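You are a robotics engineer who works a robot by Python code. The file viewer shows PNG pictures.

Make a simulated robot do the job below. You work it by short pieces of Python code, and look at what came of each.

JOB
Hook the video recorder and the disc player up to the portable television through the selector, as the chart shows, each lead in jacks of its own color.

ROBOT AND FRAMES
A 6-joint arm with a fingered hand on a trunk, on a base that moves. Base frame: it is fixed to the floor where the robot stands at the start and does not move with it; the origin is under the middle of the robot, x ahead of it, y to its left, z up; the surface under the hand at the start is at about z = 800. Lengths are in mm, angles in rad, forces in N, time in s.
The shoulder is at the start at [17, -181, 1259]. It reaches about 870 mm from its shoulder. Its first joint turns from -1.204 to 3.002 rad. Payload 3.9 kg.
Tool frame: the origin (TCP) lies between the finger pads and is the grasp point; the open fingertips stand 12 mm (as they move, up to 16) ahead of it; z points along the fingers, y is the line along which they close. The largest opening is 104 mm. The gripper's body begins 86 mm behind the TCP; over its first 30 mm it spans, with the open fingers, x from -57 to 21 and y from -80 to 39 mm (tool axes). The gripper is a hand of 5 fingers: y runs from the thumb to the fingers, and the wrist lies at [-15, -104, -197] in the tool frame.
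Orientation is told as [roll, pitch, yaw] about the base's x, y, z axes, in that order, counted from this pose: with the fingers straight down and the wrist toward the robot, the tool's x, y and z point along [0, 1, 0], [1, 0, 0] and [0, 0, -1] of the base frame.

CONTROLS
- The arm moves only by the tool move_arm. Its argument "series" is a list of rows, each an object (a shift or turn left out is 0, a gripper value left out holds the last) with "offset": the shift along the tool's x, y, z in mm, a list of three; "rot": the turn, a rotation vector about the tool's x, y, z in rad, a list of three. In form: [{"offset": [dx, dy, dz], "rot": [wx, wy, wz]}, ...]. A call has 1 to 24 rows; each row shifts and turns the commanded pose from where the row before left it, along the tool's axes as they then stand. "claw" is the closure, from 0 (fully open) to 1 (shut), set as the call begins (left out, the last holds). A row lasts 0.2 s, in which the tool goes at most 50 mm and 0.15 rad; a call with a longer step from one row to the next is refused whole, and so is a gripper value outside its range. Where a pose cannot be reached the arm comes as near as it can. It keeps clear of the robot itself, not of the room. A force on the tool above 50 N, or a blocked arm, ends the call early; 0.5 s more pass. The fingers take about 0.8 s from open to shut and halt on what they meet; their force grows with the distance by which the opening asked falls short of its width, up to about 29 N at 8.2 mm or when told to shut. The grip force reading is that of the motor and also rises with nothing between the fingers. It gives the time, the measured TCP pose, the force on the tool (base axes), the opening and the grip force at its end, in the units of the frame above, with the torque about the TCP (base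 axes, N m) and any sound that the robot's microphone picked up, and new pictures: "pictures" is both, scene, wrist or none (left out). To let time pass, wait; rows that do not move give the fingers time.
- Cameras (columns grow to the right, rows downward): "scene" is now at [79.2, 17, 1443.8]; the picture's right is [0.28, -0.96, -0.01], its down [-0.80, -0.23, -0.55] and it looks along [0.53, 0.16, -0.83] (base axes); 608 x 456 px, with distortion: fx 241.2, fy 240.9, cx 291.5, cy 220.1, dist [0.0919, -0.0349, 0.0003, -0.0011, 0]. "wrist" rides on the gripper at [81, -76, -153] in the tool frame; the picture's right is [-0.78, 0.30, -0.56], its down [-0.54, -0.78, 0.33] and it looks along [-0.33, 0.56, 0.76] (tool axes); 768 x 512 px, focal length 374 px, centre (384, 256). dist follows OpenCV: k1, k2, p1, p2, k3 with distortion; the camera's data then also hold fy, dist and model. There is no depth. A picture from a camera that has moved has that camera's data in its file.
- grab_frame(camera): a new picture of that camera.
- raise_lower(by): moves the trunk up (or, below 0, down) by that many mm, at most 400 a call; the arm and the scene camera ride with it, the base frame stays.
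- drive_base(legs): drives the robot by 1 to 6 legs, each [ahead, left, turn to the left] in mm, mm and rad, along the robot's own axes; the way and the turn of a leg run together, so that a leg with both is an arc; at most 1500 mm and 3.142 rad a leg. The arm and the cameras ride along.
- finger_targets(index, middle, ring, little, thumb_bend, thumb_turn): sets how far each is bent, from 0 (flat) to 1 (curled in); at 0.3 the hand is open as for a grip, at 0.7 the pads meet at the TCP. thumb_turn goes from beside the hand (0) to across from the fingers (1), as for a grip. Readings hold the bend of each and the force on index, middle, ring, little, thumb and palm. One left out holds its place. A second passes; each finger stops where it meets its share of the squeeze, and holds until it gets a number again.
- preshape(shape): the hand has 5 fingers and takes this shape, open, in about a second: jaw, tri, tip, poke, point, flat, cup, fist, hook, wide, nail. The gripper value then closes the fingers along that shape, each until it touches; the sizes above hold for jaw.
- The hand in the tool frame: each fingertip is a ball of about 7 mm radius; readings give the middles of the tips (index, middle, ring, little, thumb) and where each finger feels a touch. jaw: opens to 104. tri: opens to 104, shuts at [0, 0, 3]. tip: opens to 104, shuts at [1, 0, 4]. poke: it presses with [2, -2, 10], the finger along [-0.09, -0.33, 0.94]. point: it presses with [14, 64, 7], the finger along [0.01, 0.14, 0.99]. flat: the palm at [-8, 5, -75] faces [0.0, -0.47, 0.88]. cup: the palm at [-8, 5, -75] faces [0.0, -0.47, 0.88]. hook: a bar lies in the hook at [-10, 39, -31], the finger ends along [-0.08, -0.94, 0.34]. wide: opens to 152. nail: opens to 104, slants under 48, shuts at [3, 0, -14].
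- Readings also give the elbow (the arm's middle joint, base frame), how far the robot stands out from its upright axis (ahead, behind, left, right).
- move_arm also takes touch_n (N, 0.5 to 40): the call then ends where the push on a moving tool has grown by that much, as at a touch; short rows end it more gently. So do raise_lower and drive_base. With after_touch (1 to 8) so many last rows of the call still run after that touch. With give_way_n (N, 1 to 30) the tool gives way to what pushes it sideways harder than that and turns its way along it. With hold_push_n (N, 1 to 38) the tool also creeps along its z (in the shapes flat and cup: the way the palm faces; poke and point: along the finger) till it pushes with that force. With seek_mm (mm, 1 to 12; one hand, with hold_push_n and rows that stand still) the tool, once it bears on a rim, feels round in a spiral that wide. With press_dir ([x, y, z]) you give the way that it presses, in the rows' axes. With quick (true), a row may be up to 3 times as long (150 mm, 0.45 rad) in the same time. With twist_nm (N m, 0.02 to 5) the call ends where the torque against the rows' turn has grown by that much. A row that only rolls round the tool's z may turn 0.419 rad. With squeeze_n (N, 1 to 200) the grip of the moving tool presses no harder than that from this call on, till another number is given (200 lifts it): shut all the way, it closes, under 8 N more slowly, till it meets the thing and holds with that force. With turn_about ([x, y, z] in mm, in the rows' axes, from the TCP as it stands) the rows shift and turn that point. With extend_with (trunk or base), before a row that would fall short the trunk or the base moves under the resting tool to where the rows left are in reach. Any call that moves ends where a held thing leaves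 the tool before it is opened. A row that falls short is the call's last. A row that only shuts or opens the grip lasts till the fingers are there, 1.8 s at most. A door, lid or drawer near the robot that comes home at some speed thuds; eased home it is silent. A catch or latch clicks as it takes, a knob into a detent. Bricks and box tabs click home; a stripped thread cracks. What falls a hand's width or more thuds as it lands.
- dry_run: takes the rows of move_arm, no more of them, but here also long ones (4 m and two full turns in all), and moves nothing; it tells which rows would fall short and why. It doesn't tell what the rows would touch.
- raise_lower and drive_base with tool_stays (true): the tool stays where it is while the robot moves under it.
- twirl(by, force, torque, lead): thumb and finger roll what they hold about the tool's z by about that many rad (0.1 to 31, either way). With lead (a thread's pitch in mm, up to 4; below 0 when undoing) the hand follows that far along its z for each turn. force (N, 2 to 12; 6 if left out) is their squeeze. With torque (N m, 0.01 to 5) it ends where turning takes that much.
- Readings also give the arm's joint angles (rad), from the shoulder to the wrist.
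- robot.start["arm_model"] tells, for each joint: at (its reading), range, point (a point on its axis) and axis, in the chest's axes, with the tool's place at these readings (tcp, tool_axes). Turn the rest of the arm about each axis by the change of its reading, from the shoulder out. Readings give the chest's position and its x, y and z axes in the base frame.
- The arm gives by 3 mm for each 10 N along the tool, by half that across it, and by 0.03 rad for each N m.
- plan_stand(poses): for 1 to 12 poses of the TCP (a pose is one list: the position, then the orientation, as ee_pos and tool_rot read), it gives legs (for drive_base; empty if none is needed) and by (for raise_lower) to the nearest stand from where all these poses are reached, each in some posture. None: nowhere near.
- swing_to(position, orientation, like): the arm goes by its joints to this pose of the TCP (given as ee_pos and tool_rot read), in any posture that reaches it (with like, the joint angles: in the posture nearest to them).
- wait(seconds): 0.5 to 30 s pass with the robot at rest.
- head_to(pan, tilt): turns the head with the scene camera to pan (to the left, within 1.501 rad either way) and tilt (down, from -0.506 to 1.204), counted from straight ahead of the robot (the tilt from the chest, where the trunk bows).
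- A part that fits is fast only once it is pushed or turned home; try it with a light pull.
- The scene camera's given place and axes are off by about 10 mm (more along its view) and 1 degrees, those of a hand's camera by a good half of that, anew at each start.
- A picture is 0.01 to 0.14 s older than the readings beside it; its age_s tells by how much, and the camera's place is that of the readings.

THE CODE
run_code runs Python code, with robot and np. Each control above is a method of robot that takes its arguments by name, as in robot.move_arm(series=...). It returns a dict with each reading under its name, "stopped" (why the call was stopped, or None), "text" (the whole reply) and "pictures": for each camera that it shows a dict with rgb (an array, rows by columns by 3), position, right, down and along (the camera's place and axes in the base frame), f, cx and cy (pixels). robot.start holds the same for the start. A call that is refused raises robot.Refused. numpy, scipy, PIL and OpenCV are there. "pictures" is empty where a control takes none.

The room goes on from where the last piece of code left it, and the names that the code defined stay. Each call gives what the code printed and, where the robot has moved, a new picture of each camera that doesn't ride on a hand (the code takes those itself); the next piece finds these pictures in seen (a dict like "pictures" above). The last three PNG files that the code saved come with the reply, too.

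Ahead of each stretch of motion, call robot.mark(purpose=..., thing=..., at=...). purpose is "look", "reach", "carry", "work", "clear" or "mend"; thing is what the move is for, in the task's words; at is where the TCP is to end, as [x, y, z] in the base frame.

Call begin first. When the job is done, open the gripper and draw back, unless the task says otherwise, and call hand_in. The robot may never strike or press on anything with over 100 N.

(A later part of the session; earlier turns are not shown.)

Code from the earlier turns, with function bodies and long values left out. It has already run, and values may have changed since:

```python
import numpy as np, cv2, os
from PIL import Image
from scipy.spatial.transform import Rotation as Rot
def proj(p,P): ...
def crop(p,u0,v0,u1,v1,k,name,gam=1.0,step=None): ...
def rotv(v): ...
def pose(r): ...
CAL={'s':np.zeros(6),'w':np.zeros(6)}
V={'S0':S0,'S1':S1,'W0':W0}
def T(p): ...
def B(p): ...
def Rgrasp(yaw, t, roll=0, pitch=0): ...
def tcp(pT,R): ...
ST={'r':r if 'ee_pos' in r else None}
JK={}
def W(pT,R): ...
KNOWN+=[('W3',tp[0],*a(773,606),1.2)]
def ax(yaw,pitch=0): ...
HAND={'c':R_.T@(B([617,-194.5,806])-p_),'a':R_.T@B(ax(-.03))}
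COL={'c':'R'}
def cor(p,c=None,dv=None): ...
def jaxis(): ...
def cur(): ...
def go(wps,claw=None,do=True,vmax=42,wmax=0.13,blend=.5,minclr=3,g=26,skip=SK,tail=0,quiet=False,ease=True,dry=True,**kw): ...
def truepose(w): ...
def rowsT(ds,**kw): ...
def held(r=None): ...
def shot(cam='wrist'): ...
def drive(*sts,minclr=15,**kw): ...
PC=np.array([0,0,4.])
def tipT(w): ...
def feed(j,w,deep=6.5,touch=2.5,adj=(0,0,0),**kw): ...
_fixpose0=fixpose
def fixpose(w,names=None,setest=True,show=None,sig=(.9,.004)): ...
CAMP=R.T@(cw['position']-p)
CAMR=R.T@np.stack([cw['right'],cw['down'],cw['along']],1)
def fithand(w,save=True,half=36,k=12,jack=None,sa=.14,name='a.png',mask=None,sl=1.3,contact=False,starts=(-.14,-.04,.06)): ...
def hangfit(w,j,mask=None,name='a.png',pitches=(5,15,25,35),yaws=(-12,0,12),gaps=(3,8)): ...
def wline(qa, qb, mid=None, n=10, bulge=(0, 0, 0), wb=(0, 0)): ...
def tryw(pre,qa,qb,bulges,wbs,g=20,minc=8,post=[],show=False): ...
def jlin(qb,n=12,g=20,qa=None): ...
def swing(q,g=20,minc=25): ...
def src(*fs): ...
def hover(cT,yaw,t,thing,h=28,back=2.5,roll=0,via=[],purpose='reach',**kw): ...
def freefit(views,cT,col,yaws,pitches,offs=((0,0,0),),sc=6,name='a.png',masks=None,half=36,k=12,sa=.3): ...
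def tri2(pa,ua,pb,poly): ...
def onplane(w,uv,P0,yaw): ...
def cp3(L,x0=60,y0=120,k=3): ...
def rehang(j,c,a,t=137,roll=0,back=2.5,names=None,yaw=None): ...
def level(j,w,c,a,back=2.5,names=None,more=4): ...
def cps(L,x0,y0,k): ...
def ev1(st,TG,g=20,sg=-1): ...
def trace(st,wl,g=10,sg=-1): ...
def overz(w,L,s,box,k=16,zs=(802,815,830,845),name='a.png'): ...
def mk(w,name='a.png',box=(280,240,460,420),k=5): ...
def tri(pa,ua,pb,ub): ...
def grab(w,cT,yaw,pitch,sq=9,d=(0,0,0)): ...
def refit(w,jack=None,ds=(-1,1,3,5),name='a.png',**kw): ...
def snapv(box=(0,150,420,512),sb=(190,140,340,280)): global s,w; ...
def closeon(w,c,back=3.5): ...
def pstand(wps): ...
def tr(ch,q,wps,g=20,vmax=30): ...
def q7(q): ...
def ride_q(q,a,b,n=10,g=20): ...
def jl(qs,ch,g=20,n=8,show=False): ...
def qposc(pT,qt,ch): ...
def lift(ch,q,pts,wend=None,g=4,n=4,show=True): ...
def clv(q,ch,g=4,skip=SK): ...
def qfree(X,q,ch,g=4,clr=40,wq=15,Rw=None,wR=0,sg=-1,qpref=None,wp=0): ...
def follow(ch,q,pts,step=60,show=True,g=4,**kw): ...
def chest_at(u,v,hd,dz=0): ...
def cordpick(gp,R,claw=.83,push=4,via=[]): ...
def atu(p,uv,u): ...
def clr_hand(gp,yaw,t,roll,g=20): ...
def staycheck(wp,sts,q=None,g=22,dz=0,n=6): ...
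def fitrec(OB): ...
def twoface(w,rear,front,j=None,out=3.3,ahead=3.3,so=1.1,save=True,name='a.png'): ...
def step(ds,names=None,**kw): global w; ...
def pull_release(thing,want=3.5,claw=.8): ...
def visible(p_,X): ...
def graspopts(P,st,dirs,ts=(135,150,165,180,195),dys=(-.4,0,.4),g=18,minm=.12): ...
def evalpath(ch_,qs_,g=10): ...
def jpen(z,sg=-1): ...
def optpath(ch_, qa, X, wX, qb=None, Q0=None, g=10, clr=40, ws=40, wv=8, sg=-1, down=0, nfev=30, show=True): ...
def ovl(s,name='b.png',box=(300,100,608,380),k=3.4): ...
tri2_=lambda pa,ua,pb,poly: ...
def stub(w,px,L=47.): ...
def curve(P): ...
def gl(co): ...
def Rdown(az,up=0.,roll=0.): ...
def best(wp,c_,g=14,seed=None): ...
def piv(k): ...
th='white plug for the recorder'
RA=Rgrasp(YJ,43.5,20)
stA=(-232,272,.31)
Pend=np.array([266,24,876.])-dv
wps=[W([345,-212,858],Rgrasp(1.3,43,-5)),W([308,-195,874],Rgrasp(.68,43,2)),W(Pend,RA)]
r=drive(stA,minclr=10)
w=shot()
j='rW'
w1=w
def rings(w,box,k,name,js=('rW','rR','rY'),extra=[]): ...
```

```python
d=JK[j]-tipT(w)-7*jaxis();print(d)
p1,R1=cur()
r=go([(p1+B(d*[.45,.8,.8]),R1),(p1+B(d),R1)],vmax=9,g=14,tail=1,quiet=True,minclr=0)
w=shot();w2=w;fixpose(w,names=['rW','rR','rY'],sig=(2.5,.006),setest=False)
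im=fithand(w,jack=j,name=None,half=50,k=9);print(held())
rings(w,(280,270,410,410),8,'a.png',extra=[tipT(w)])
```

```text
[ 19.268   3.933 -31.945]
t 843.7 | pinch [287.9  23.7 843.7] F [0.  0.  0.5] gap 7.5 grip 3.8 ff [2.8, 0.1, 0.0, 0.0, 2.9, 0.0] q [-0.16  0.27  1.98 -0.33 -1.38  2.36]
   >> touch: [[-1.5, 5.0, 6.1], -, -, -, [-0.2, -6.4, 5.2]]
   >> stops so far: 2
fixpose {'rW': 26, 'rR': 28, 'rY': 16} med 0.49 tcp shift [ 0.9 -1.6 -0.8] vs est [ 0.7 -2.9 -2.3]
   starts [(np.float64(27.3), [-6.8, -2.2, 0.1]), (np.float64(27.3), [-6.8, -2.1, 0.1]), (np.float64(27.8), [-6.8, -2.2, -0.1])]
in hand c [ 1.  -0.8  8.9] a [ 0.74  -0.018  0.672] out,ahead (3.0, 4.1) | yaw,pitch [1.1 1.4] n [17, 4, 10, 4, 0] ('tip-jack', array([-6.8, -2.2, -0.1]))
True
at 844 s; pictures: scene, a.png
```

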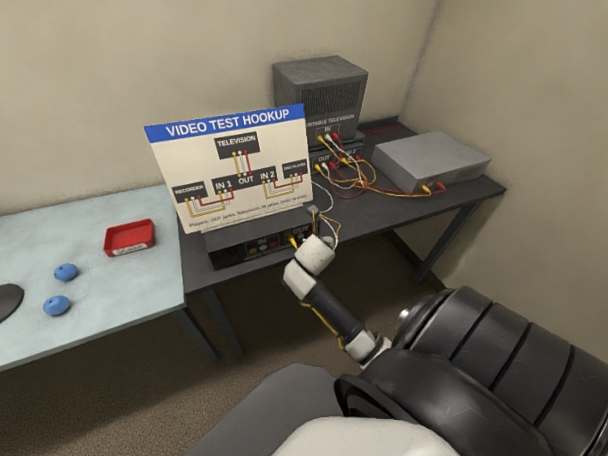

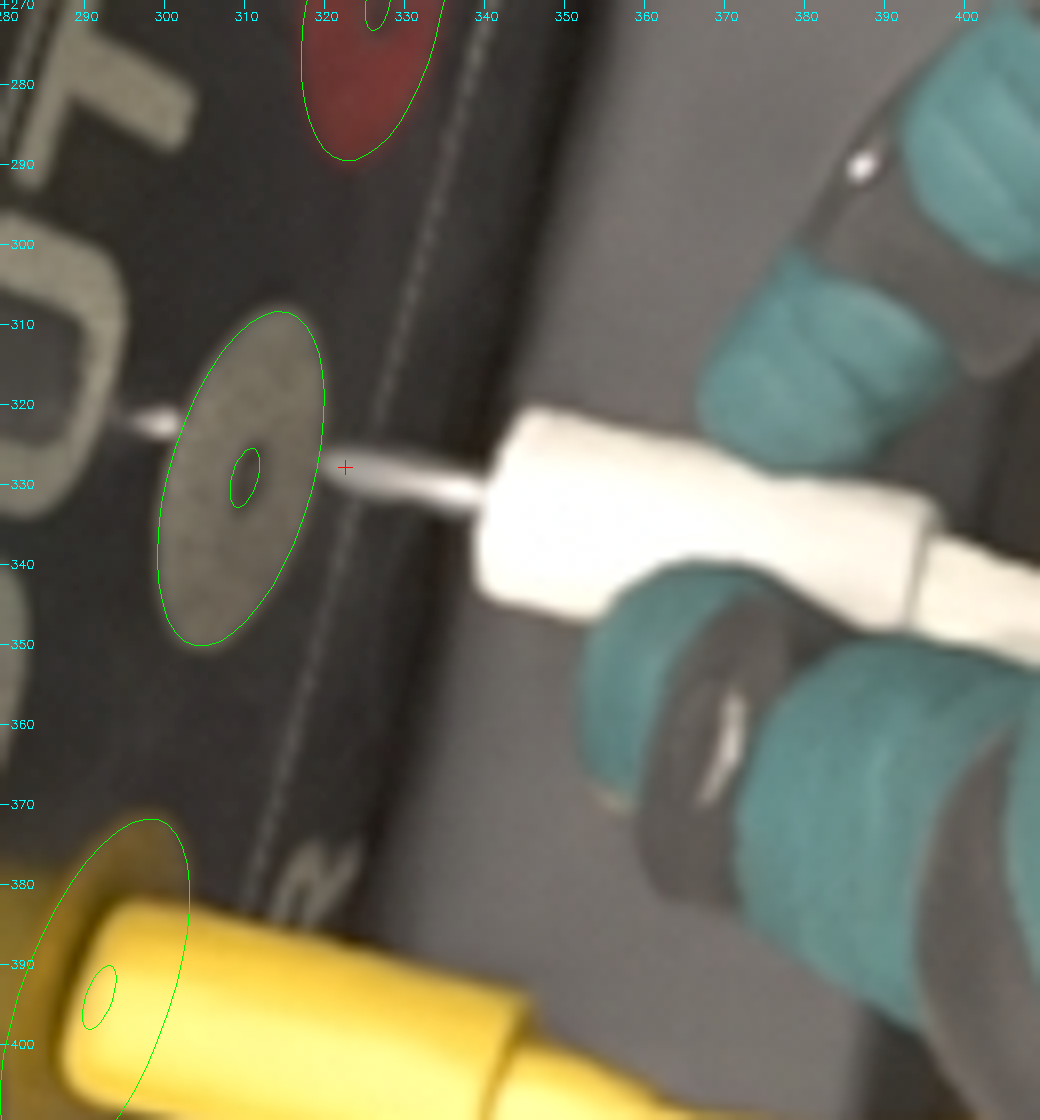

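```python
robot.mark(purpose='work',thing=th+', feed into the jack',at=(cur()[0]+B(jaxis()*12)).tolist())
r=feed(j,w,adj=(-2,0.1,0),deep=3,touch=2.5)
if r['stopped']: ST['est']=pose(r)
w=shot();w3=w;fixpose(w,names=['rW','rR','rY'],sig=(2.5,.006),setest=False)
im=fithand(w,jack=j,name=None,half=50,k=9);print(held())
rings(w,(290,290,370,370),13,'a.png',extra=[tipT(w)])
```

```text
t 844.9 | pinch [295.1  27.5 844.9] F [-0.   0.7  0.3] gap 7.5 grip 4.2 ff [2.8, 0.1, 0.1, 0.0, 2.7, 0.0] q [-0.13  0.26  1.96 -0.33 -1.38  2.34]
   >> touch: [[-0.5, 4.8, 5.9], -, -, -, [-1.2, -6.3, 5.0]]
   >> stops so far: 2
fixpose {'rW': 27, 'rR': 28, 'rY': 16} med 0.48 tcp shift [ 1.4 -2.2 -0.6] vs est [ 0.5 -2.  -1. ]
   starts [(np.float64(27.9), [0.0, 0.4, 1.4]), (np.float64(27.8), [0.0, 0.4, 1.8]), (np.float64(28.4), [0.0, 0.3, 1.5])]
in hand c [ 0.1 -0.5  8.7] a [ 0.762 -0.007  0.647] out,ahead (3.6, 3.1) | yaw,pitch [-0.3  3.1] n [16, 4, 10, 4, 0] ('tip-jack', array([0. , 0.3, 1.5]))
True
at 845 s; pictures: scene, a.png
```

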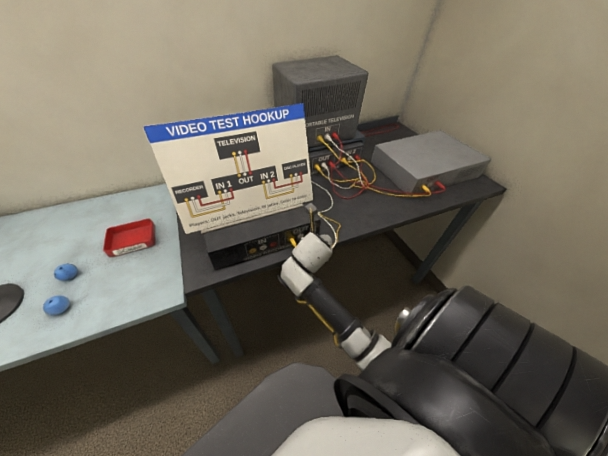

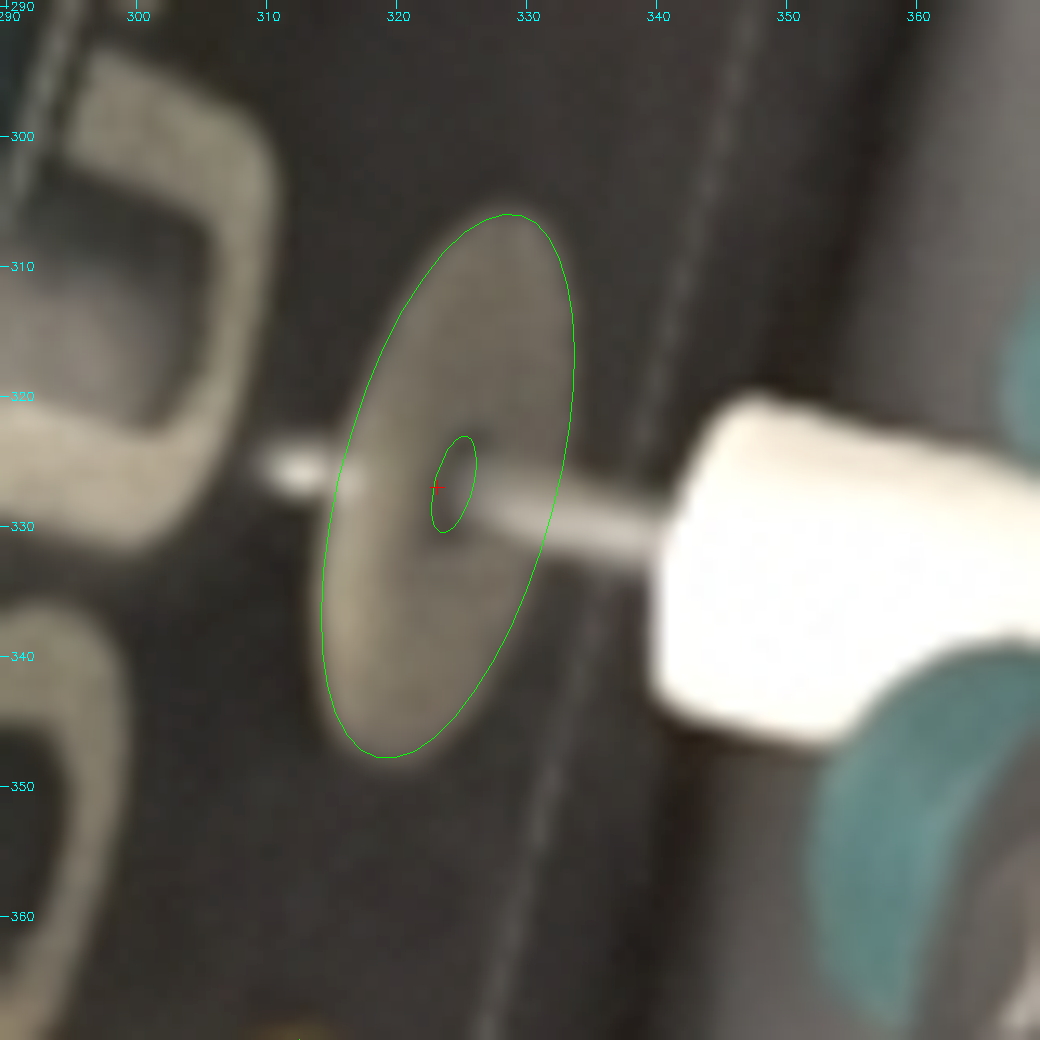

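```python
ja=jaxis()
r=rowsT([ja*2.2+[0,0,-.2]]*3,touch_n=3.2)
if r['stopped']: ST['est']=pose(r)
w=shot();fixpose(w,names=['rW','rR','rY'],sig=(2.5,.006),setest=False)
im=fithand(w,jack=j,name=None,half=50,k=9);print(held());pp,RR_=truepose(w);print('d',(JK[j]-T(pp+RR_@PC)).round(1))
rings(w,(305,290,410,375),10,'a.png',extra=[tipT(w)])
```

```text
t 846.1 | pinch [301.2  26.5 845.8] F [-1.8 -0.5  1.2] gap 5.4 grip 3.7 ff [0.1, 0.0, 0.1, 0.0, 2.1, 0.0] q [-0.11  0.26  1.94 -0.33 -1.38  2.34]
   >> touch: [-, -, -, -, [-1.3, -2.2, 4.0]]
   >> stops so far: 2
fixpose {'rW': 27, 'rR': 28, 'rY': 14} med 0.34 tcp shift [ 0.4 -4.6 -0.3] vs est [-1.  -5.5  0.8]
   starts [(np.float64(7.9), [5.6, -3.2, 3.8]), (np.float64(7.9), [5.5, -3.2, 3.8]), (np.float64(8.4), [6.1, -3.5, 5.2])]
in hand c [ 2.1 -0.6  8.1] a [ 0.778 -0.023  0.628] out,ahead (1.9, 4.2) | yaw,pitch [0.1 4.7] n [5, 2, 2, 0, 0] ('tip-jack', array([ 6.1, -3.5,  5.2]))
False
d [23.5  4.7 -4.3]
at 846 s; pictures: scene, a.png
```

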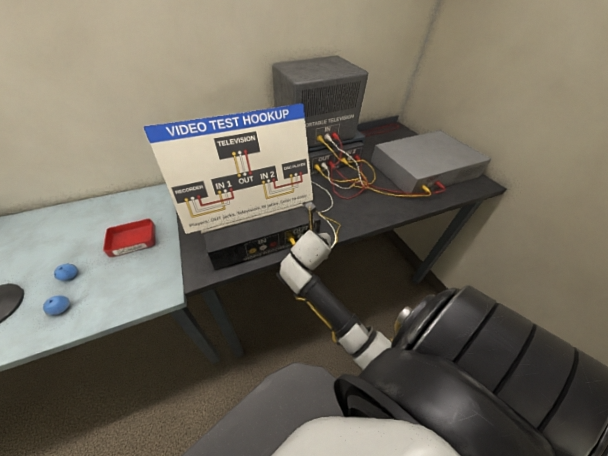

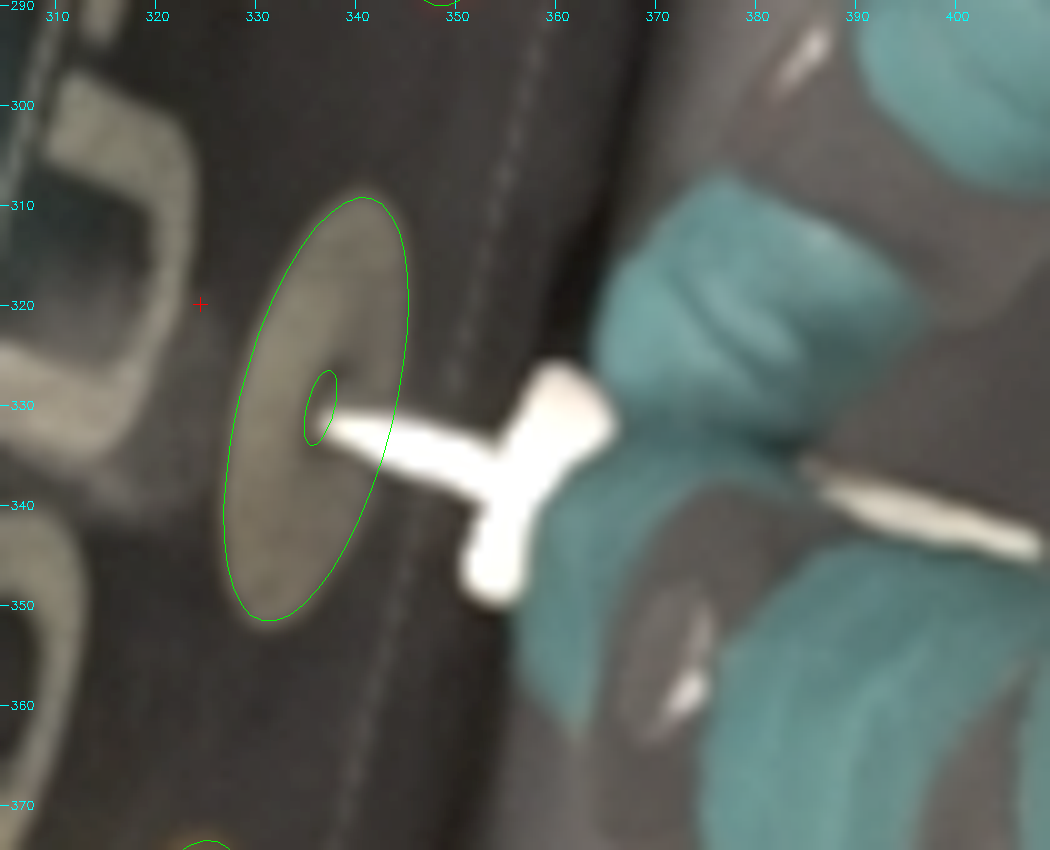

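```python
w=shot();fixpose(w,names=['rW','rR','rY'],sig=(2.5,.006),setest=False)
rings(w,(270,250,470,420),5.5,'a.png');s=shot('scene');crop(s,270,200,350,270,12,'b.png',.8);print(ST['r']['text'][:900])
```

```text
fixpose {'rW': 27, 'rR': 28, 'rY': 13} med 0.34 tcp shift [ 0.4 -4.6 -0.4] vs est [-0.9 -5.4  0.7]
t: 846.1
ee_pos: [282.9, 98.5, 848.5]
tool_rot: [0.757, 0.349, -1.315]
force: [-1.6, -0.9, 1.2]
moment: [0.01, 0.03, 0.0]
finger_gap: 5.4
finger_force: 3.7
shape: tip
bend: [0.71, 0.98, 1.0, 1.0, 0.68, 1.0]
finger forces: [0.1, 0.0, 0.1, 0.0, 2.1, 0.0]
fingertips: [[1.2, 4.4, 3.4], [-8.4, -3.4, -54.8], [-25.1, -4.6, -63.8], [-37.7, -7.4, -68.1], [0.8, -6.9, 1.4]]
touch: [-, -, -, -, [-1.3, -2.2, 4.0]]
joint angles: [-0.106, 0.265, 0.0, 1.936, -0.328, -1.381, 2.34]
elbow: [-142.9, -16.4, 935.3]
joints allow a turn about the tool's z of: [0.698, -1.745]
trunk travel left (down, up): [-362.0, 95.0]
robot x, y, heading: [-284.1, 207.6, 0.56]
stands out: [445.0, 311.0, 290.0, 442.0]
chest position: [-305.0, 190.2, 1259.3]
chest axes: [[0.8463, 0.5321, -0.025], [-0.5322, 0.8466, 0.0026], [0.0226, 0.0111, 0.9997]]
head pan, tilt: [-0.667, 0.789]
stops so far: 2
at 846 s; pictures: a.png, b.png
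```

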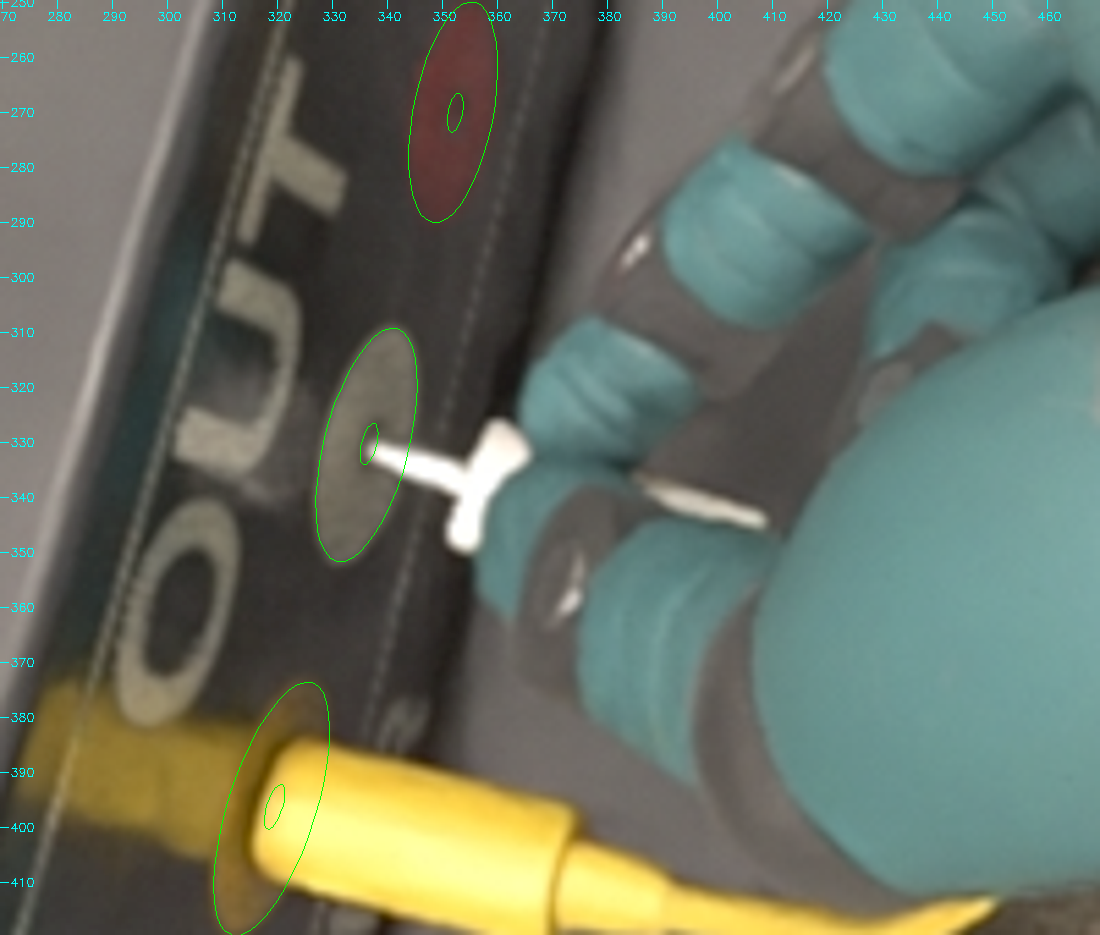

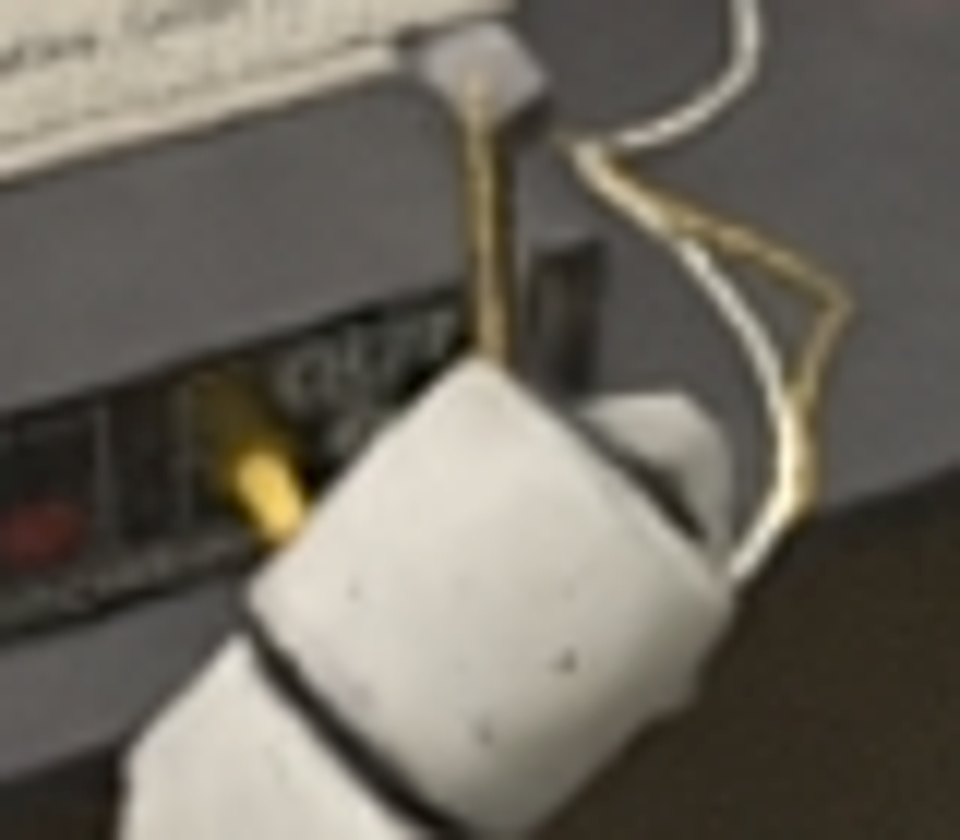

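```python
print(CAMP,CAMR.round(3),CAL)
def pictool(w):
    M=np.stack([w['right'],w['down'],w['along']],1);a,_,b=np.linalg.svd(M);M=a@b;R=M@CAMR.T;return np.array(w['position'])-R@CAMP,R
for x in(w1,w2,w3,w):
    p,R=pictool(x);p2,R2=pose(x['r']);pp,RR_=truepose(x)
    print(T(p-p2).round(1),np.degrees(Rot.from_matrix(R2.T@R).as_rotvec()).round(2),'dv',x['dv'].round(3),'d',(JK[j]-T(pp+RR_@PC)).round(1))
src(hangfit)
```

```text
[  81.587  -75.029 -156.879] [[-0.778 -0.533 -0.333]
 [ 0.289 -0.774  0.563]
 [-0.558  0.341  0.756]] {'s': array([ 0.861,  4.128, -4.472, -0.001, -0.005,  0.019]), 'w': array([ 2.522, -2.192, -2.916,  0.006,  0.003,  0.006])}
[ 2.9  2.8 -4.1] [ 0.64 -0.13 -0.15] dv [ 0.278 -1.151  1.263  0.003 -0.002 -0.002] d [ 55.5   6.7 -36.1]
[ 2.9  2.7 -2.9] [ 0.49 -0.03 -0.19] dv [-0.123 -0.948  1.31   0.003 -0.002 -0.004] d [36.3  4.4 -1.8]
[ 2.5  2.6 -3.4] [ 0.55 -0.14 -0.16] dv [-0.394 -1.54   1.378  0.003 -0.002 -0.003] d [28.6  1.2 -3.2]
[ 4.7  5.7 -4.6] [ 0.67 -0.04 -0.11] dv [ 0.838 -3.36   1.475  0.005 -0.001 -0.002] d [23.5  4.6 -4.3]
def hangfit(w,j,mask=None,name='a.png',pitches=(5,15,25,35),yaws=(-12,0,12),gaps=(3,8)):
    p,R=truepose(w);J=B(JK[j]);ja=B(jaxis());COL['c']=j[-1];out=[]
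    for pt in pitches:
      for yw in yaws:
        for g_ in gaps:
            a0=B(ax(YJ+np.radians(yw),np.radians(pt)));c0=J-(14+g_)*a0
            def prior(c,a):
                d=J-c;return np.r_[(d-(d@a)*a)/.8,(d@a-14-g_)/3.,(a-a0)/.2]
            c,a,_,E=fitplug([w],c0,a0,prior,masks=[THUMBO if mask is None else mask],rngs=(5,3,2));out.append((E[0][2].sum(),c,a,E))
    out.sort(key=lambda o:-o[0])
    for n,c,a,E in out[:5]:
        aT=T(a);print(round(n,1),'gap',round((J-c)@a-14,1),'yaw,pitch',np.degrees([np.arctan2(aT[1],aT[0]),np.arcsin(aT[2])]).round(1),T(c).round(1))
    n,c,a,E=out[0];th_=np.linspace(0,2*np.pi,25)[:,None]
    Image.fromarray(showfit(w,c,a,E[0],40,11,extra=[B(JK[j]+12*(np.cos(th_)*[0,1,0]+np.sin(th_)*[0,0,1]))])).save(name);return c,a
at 846 s; pictures: none, as the robot has not moved
```

```python
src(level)
robot.mark(purpose='mend',thing=th+', regrip',at=tcp(JK[j]+[-24,0,-10],cur()[1]).tolist())
r=rowsT([[-1.2,0,.5]],claw=.8)
w=shot();fixpose(w,names=['rW','rR','rY'],sig=(1.5,.005),setest=False)
pp,RR_=truepose(w);print('d',(JK[j]-T(pp+RR_@PC)).round(1),T(pictool(w)[0]-pose(w['r'])[0]).round(1))
rings(w,(305,280,440,390),8,'a.png')
```

```text
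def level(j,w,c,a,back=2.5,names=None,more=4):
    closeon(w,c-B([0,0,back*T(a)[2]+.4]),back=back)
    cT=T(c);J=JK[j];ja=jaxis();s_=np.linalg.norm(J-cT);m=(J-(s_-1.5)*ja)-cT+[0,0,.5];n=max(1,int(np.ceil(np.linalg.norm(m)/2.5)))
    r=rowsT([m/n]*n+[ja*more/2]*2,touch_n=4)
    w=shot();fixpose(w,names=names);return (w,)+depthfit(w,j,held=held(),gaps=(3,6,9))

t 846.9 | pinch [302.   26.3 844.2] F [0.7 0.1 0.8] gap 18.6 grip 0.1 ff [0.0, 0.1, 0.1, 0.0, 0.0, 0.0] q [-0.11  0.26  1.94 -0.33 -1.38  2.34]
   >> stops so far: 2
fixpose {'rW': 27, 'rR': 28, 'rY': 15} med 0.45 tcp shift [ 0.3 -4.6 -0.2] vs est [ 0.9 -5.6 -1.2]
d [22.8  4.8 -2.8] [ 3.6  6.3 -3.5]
at 847 s; pictures: scene, a.png
```

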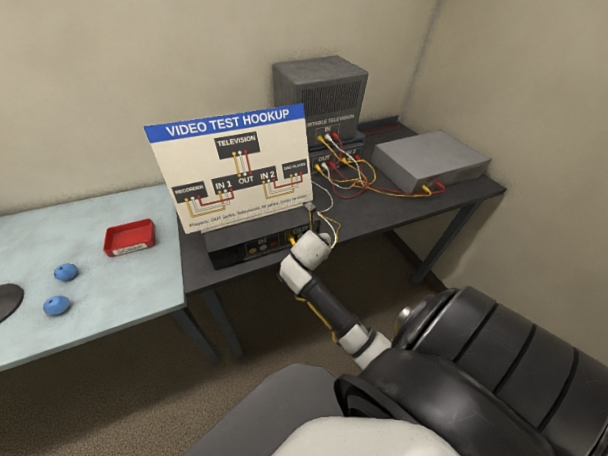

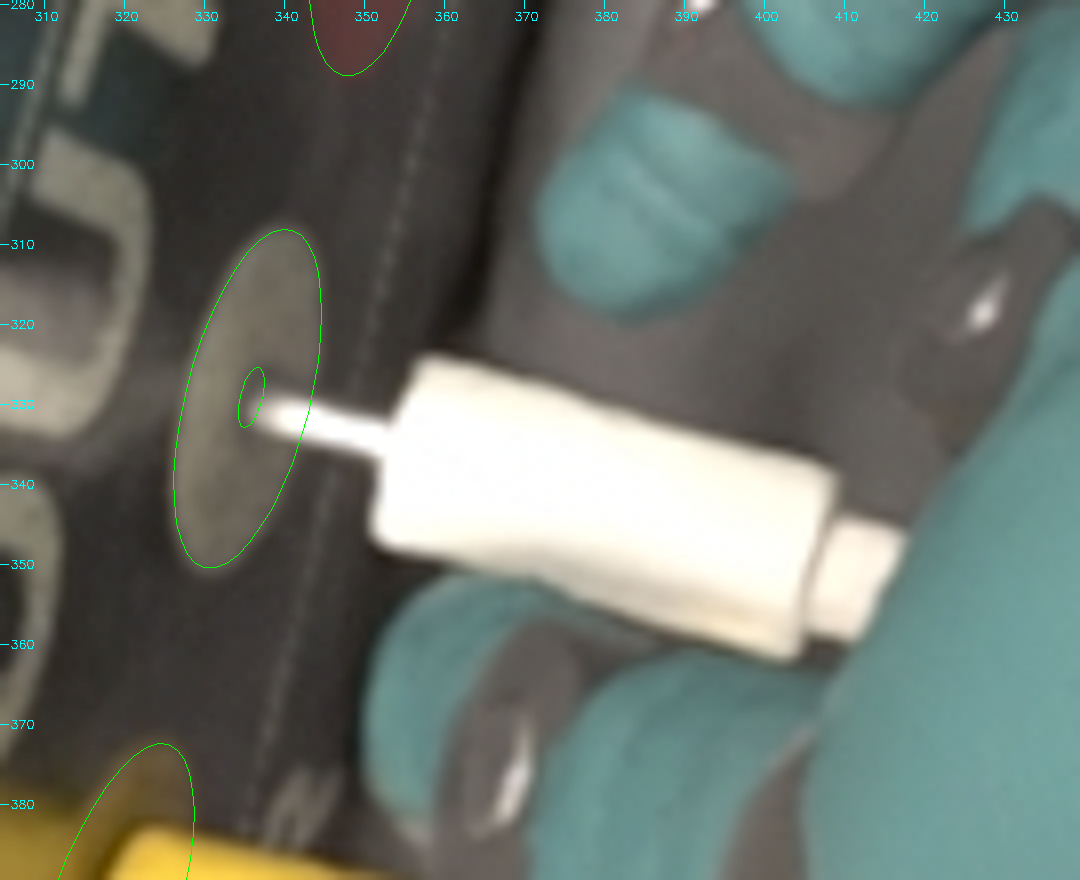

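```python
for x in(w1,w2,w3,w):
    p2,R2=pose(x['r']);M=np.stack([x['right'],x['down'],x['along']],1)
    print(np.round(x['right'],4),(R2.T@(np.array(x['position'])-p2)).round(1),np.degrees(Rot.from_matrix(CAMR.T@R2.T@M).as_rotvec()).round(2),x.get('age_s'))
for n in ['W255','W256','W259','W265','W269','W272','W275']:
    x=V[n];p2,R2=pose(x['r']);M=np.stack([x['right'],x['down'],x['along']],1);print(n,(R2.T@(np.array(x['position'])-p2)).round(1),np.degrees(Rot.from_matrix(CAMR.T@R2.T@M).as_rotvec()).round(2))
g_=robot.grab_frame(camera='wrist');print(g_['text'][:600])
```

```text
[-0.856 -0.467 -0.223] [  80.6  -74.7 -152. ] [-0.46 -0.29 -0.4 ] 0.039
[-0.856 -0.466 -0.223] [  81.   -75.5 -152.9] [-0.28 -0.31 -0.33] 0.036
[-0.857 -0.466 -0.222] [  80.8  -75.  -152.7] [-0.38 -0.24 -0.39] 0.033
[-0.856 -0.467 -0.223] [  80.5  -78.1 -151.2] [-0.47 -0.34 -0.35] 0.028
W255 [  80.9  -76.6 -152.6] [-0.35 -0.4  -0.42]
W256 [  80.5  -79.4 -151.9] [-0.36 -0.31 -0.21]
W259 [  81.6  -76.5 -151.8] [-0.45 -0.2  -0.23]
W265 [  81.6  -76.7 -153.4] [-0.3  -0.16 -0.35]
W269 [  80.8  -76.7 -152.8] [-0.45 -0.3  -0.16]
W272 [  82.4  -76.2 -153.1] [-0.51 -0.29 -0.3 ]
W275 [  80.3  -77.1 -152.5] [-0.57 -0.19 -0.23]
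taken
at 847 s; pictures: none, as the robot has not moved
```

```python
rows=[]
for n in sorted([k for k in V if k[0]=='W'],key=lambda n:int(n[1:])):
    x=V[n]
    if 'r' not in x or 'ee_pos' not in x['r']: continue
    p2,R2=pose(x['r']);M=np.stack([x['right'],x['down'],x['along']],1)
    rows.append(np.r_[int(n[1:]),x['r']['t'],R2.T@(np.array(x['position'])-p2),Rot.from_matrix(CAMR.T@R2.T@M).as_rotvec()])
A_=np.array(rows);MP=np.median(A_[:,2:5],0);MR=CAMR@rotv(np.median(A_[:,5:8],0));print(MP.round(2),(1.48*np.median(np.abs(A_[:,2:5]-MP),0)).round(2),np.degrees(1.48*np.median(np.abs(A_[:,5:8]-np.median(A_[:,5:8],0)),0)).round(3))
print((A_[-22:,:5]-np.r_[0,0,MP]).round(1))
print(np.histogram(A_[:,3]-MP[1],bins=np.arange(-5,5.1,1))[0])
```

```text
[  81.57  -76.9  -152.22] [0.93 0.87 0.93] [0.084 0.068 0.09 ]
[[262.  783.7   0.9   0.9  -1.5]
 [263.  787.    0.1  -0.2   0.3]
 [264.  789.5  -0.9  -1.2   0.3]
 [265.  799.1  -0.    0.2  -1.2]
 [266.  799.1  -0.    0.2  -1.2]
 [267.  803.6  -1.6   0.6   0.1]
 [268.  807.6   0.8   1.    0.6]
 [269.  811.2  -0.7   0.2  -0.6]
 [270.  816.1  -0.4   1.8  -1.7]
 [271.  821.   -0.9   2.3   1.2]
 [272.  824.5   0.8   0.7  -0.9]
 [273.  826.5   0.8   0.6  -0.8]
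 [274.  830.7  -1.3   2.    0.1]
 [275.  832.8  -1.3  -0.2  -0.3]
 [276.  834.6  -2.1   0.8   0.9]
 [277.  840.1   1.3   1.3  -0.2]
 [278.  842.2  -1.    2.2   0.2]
 [279.  843.7  -0.5   1.4  -0.6]
 [280.  844.9  -0.8   1.9  -0.5]
 [281.  846.1  -0.9  -0.2   2.3]
 [282.  846.1  -0.9  -0.2   2.3]
 [283.  846.9  -1.1  -1.2   1.1]]
[  0   0   5  26 109 103  34   4   0   0]
at 847 s; pictures: none, as the robot has not moved
```

```python
truepose_old=truepose
def truepose(w):
    c1=cor(w);M1=np.stack([c1['right'],c1['down'],c1['along']],1);cw=CAL['w']
    R=M1@(MR@rotv(cw[3:6])).T;return c1['position']-R@(MP+MR@cw[:3]),R
for x in(w1,w2,w3,V['W282'],w):
    pp,RR_=truepose(x);print(x['name'],'d',(JK[j]-T(pp+RR_@PC)).round(1),'reading',(JK[j]-T(pose(x['r'])[0]+RR_@PC)).round(1))
keep=dict(HAND)
for x in(V['W276'],V['W277'],w1,w2,w3):
    HAND.update(c=np.array([.5,-.7,9.3]),a=np.array([.725,-.02,.688]));COL['ring']=False;im=fithand(x,jack=j if x in(w1,w2,w3) else None,name=None,save=False) if False else fithand(x,name=None,save=False)
HAND.update(keep)
COL['ring']=True
c,a=hangfit(w,j,pitches=(8,16,24),yaws=(-6,0,6),gaps=(9,11))
```

```text
W278 d [ 55.9   8.3 -34.5] reading [ 56.1   4.7 -36.9]
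W279 d [36.8  6.1 -1.5] reading [37.2  2.8 -2.6]
W280 d [29.5  3.  -2.3] reading [30.  -1.  -3.8]
W282 d [22.2  3.3 -2.2] reading [23.9  0.  -4.7]
W283 d [22.6  2.9 -1.9] reading [23.1  0.2 -3.1]
   starts [(np.float64(23.9), [-5.5, 30.4, -5.2]), (np.float64(24.6), [-5.4, 30.4, -5.3]), (np.float64(23.1), [-5.5, 30.4, -5.2])]
in hand c [ 0.5 -1.4 11.5] a [ 0.733 -0.069  0.677] out,ahead (5.2, 5.5) | yaw,pitch [98.1 -0.2] n [18, 7, 10, 2, 0] 
   starts [(np.float64(25.2), [30.8, 4.2, -4.9]), (np.float64(25.9), [30.8, 4.2, -5.0]), (np.float64(25.2), [30.8, 4.2, -4.8])]
in hand c [-0.2 -1.4 12.1] a [ 0.725 -0.025  0.688] out,ahead (6.0, 5.5) | yaw,pitch [1.9 0.4] n [17, 4, 10, 4, 0] 
   starts [(np.float64(25.4), [30.7, 4.2, -4.5]), (np.float64(24.4), [30.7, 4.2, -4.4]), (np.float64(25.2), [30.7, 4.2, -4.6])]
in hand c [-0.1 -1.4 11.9] a [ 0.732 -0.028  0.681] out,ahead (5.8, 5.3) | yaw,pitch [1.9 1.1] n [17, 4, 10, 4, 0] 
   starts [(np.float64(23.4), [30.8, 3.9, -3.3]), (np.float64(23.9), [30.8, 3.8, -3.3]), (np.float64(24.3), [30.8, 3.9, -3.3])]
in hand c [ 0.  -1.4 12. ] a [ 0.762 -0.034  0.646] out,ahead (6.1, 5.2) | yaw,pitch [1.3 3.7] n [17, 4, 10, 4, 0] 
   starts [(np.float64(24.6), [30.7, 3.2, -3.8]), (np.float64(25.1), [30.6, 3.2, -3.8]), (np.float64(25.0), [30.7, 3.2, -3.8])]
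in hand c [-0.6 -1.1 12.4] a [ 0.774 -0.014  0.633] out,ahead (6.9, 4.9) | yaw,pitch [-0.2  4.2] n [16, 4, 10, 4, 0] 
41.4 gap 10.4 yaw,pitch [-2.3  5.6] [300.9  27.8 838.7]
41.0 gap 10.1 yaw,pitch [-0.7 25.7] [303.3  27.3 830.8]
40.9 gap 10.1 yaw,pitch [-1.5 24.9] [303.2  27.4 831.2]
40.9 gap 10.3 yaw,pitch [-2.4  6.1] [301.   27.8 838.5]
40.6 gap 10.1 yaw,pitch [-1.4 24.9] [303.2  27.5 831.2]
at 847 s; pictures: a.png
```

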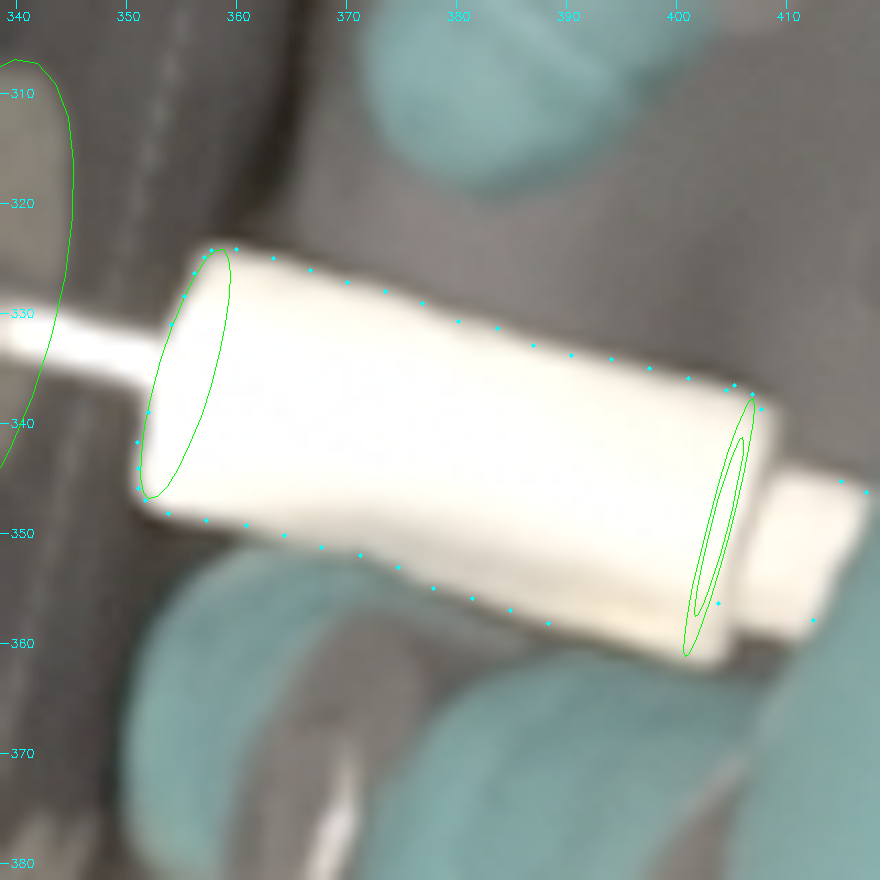

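```python
from scipy.ndimage import map_coordinates
def widths(x,a_,b_,ks):
    g=x['rgb'].astype(float)[...,0];a_,b_=np.array(a_,float),np.array(b_,float);d=(b_-a_)/np.linalg.norm(b_-a_);n=np.array([-d[1],d[0]]);t=np.arange(-18,18,.05);out=[]
    for k in ks:
        pr=np.mean([map_coordinates(g,((a_+(b_-a_)*k+e*d)[None]+t[:,None]*n).T[::-1],order=3) for e in(-1,0,1)],0);gr=np.gradient(pr)
        i1=np.argmax(gr[:200]);i2=520+np.argmin(gr[520:]);out.append((k,round(t[i1],2),round(t[i2],2),round(t[i2]-t[i1],2)))
    return [tuple(float(z) for z in o) for o in out]
print(widths(w,(354.5,335.5),(405,349.5),(.05,.1,.15,.6,.7,.8,.88,.93)))
print(widths(w2,(343,332.5),(393,342.5),(.05,.1,.15,.2)))
for pt,yw,cT in((5.6,-2.3,[300.9,27.8,838.7]),(25.,-1.4,[303.2,27.4,831.2])):
    cp=cor(w);a_=B(ax(np.radians(yw),np.radians(pt)))
    print(pt,[round(2*5.8*374/((B(cT)+a_*s_-cp['position'])@cp['along']),2) for s_ in(11,-11)])
crop(w,255,285,425,385,6.5,'a.png',.45)
```

```text
[(0.05, -12.05, 12.15, 24.2), (0.1, -12.2, 12.0, 24.2), (0.15, -12.3, 11.75, 24.05), (0.6, -11.25, 12.3, 23.55), (0.7, -11.45, 12.65, 24.1), (0.8, -11.55, 12.55, 24.1), (0.88, -11.85, 12.45, 24.3), (0.93, -11.9, 12.5, 24.4)]
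[(0.05, -12.3, 11.95, 24.25), (0.1, -12.35, 12.0, 24.35), (0.15, -12.1, 12.1, 24.2), (0.2, -11.85, 12.25, 24.1)]
5.6 [np.float64(22.12), np.float64(22.63)]
25.0 [np.float64(21.67), np.float64(21.37)]
at 847 s; pictures: a.png
```

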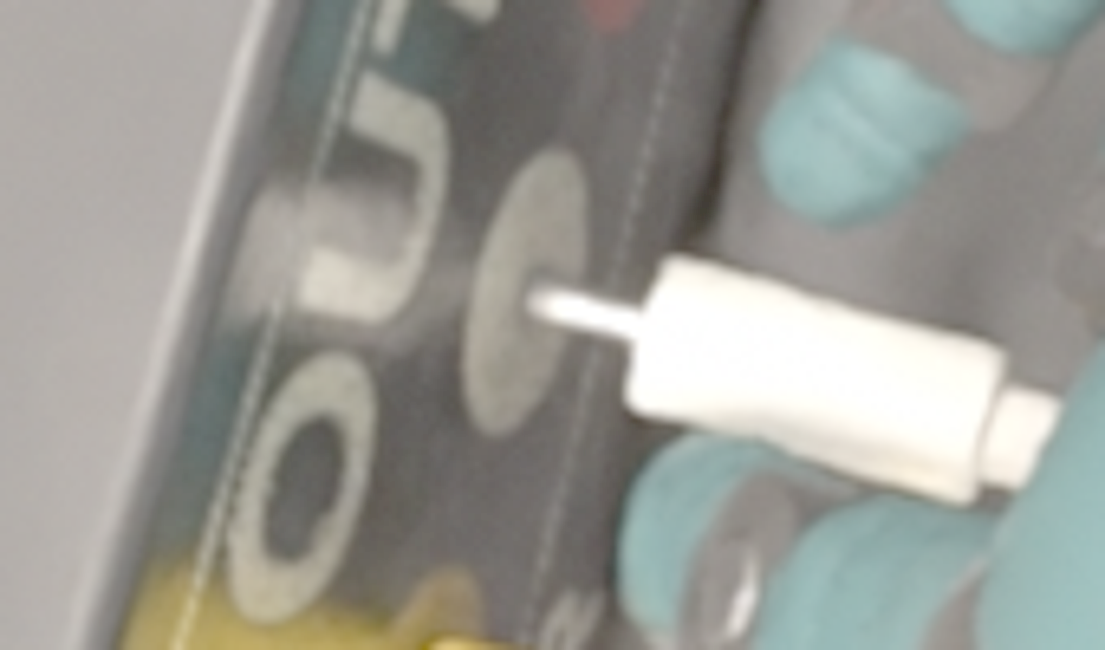

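```python
cp=cor(w);ja=jaxis()
def mir(P_,dl): return P_+2*ja*((JK[j]-P_)@ja+dl)
for pt in(6,13,19,25):
    a_=ax(np.radians(-2),np.radians(pt));F_=JK[j]-10.2*a_;Rr=F_-27.7*a_
    print(pt,proj(cp,B(np.array([F_,Rr]))).round(1).tolist(),[proj(cp,B(np.array([mir(F_,dl),mir(Rr,dl)]))).round(1).tolist() for dl in(0,1.5)])
print('yellow',proj(cp,B(np.array([JK['rY']-27.7*ja,JK['rY']+27.7*ja,JK['rY']+30.7*ja]))).round(1))
im=crop(w,250,300,380,420,8.5,None,.5,step=10);im=np.clip((im.astype(float)-85)*2.4,0,255).astype(np.uint8);Image.fromarray(im).save('a.png')
```

```text
6 [[354.0, 334.2], [404.8, 348.6]] [[[319.3, 326.4], [277.0, 319.5]], [[314.3, 325.3], [272.4, 318.5]]]
13 [[354.3, 334.4], [404.9, 348.9]] [[[320.5, 326.8], [282.0, 321.0]], [[315.5, 325.7], [277.5, 320.0]]]
19 [[354.4, 334.5], [404.2, 349.0]] [[[321.7, 327.2], [286.7, 322.3]], [[316.8, 326.1], [282.3, 321.3]]]
25 [[354.2, 334.6], [402.7, 348.9]] [[[323.0, 327.6], [291.8, 323.6]], [[318.1, 326.4], [287.4, 322.6]]]
yellow [[370.  409.6]
 [271.5 381.8]
 [266.6 380.4]]
at 847 s; pictures: a.png
```

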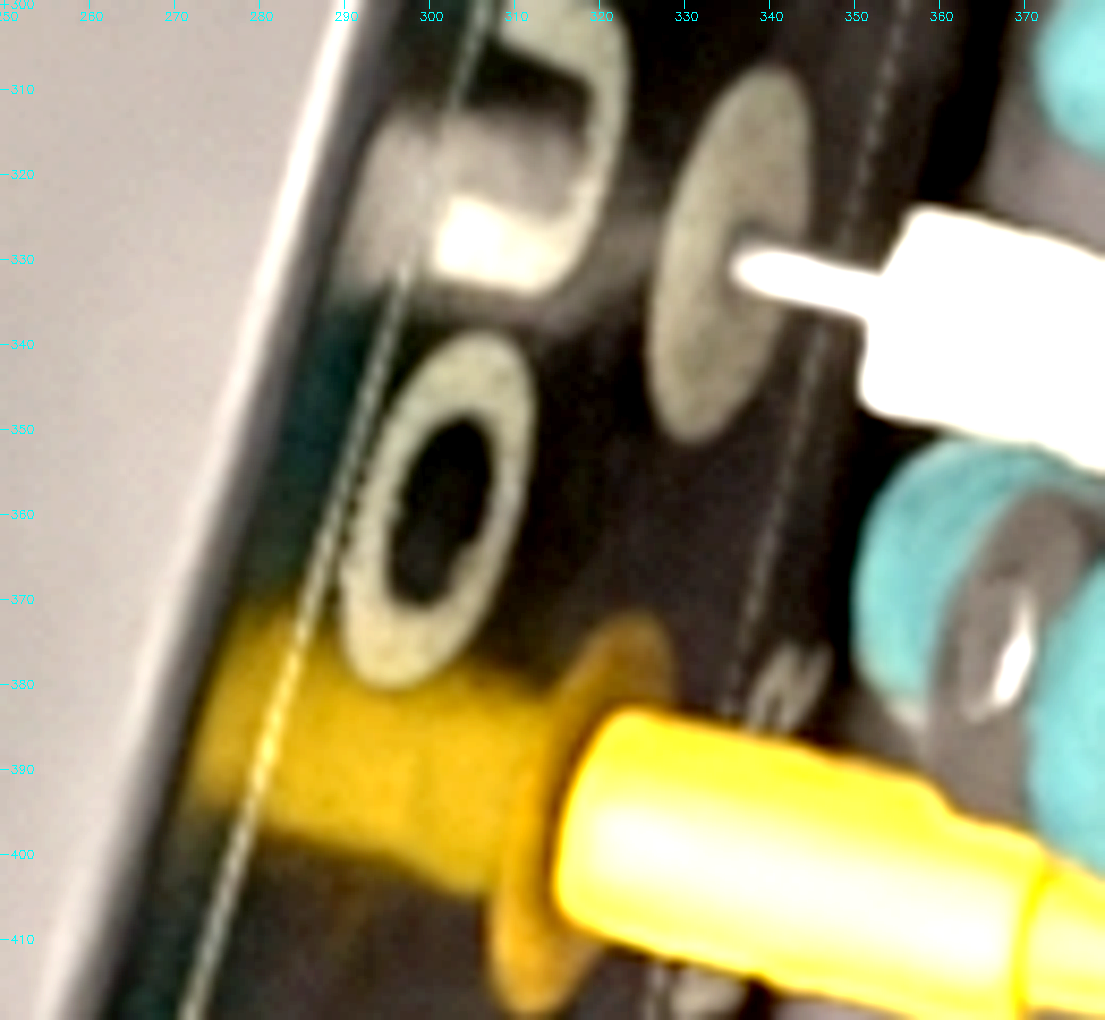

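```python
aT=ax(np.radians(-2),np.radians(13));cT=JK[j]-24*aT
pp,RR_=truepose(w);tg=cT-2.5*aT-T(RR_@[.6,-1.2,-.5]);d=tg-T(pp+RR_@PC);print(d)
r=rowsT([d*.35,d*.35,d*.3,[0,0,0]],claw=.8)
w=shot();fixpose(w,names=['rW','rR','rY'],sig=(1.5,.005),setest=False)
pp,RR_=truepose(w);print('d',(JK[j]-T(pp+RR_@PC)).round(1),'want',(JK[j]-tg).round(1))
rings(w,(305,280,440,390),8,'a.png',extra=[cT,cT+14*aT,cT-14*aT])
```

```text
[-3.304  2.914 -8.961]
t 847.9 | pinch [297.5  29.6 834.7] F [ 0.1 -1.3  0.3] gap 21.3 grip 0.1 ff [0.1, 0.0, 0.1, 0.0, 0.0, 0.1] q [-0.12  0.24  1.92 -0.35 -1.35  2.35]
   >> stops so far: 2
fixpose {'rW': 27, 'rR': 28, 'rY': 16} med 0.31 tcp shift [ 1.2 -3.8 -1.5] vs est [ 0.6 -4.5 -3. ]
d [26.4  0.7  7.9] want [25.9 -0.   7.1]
at 848 s; pictures: scene, a.png
```

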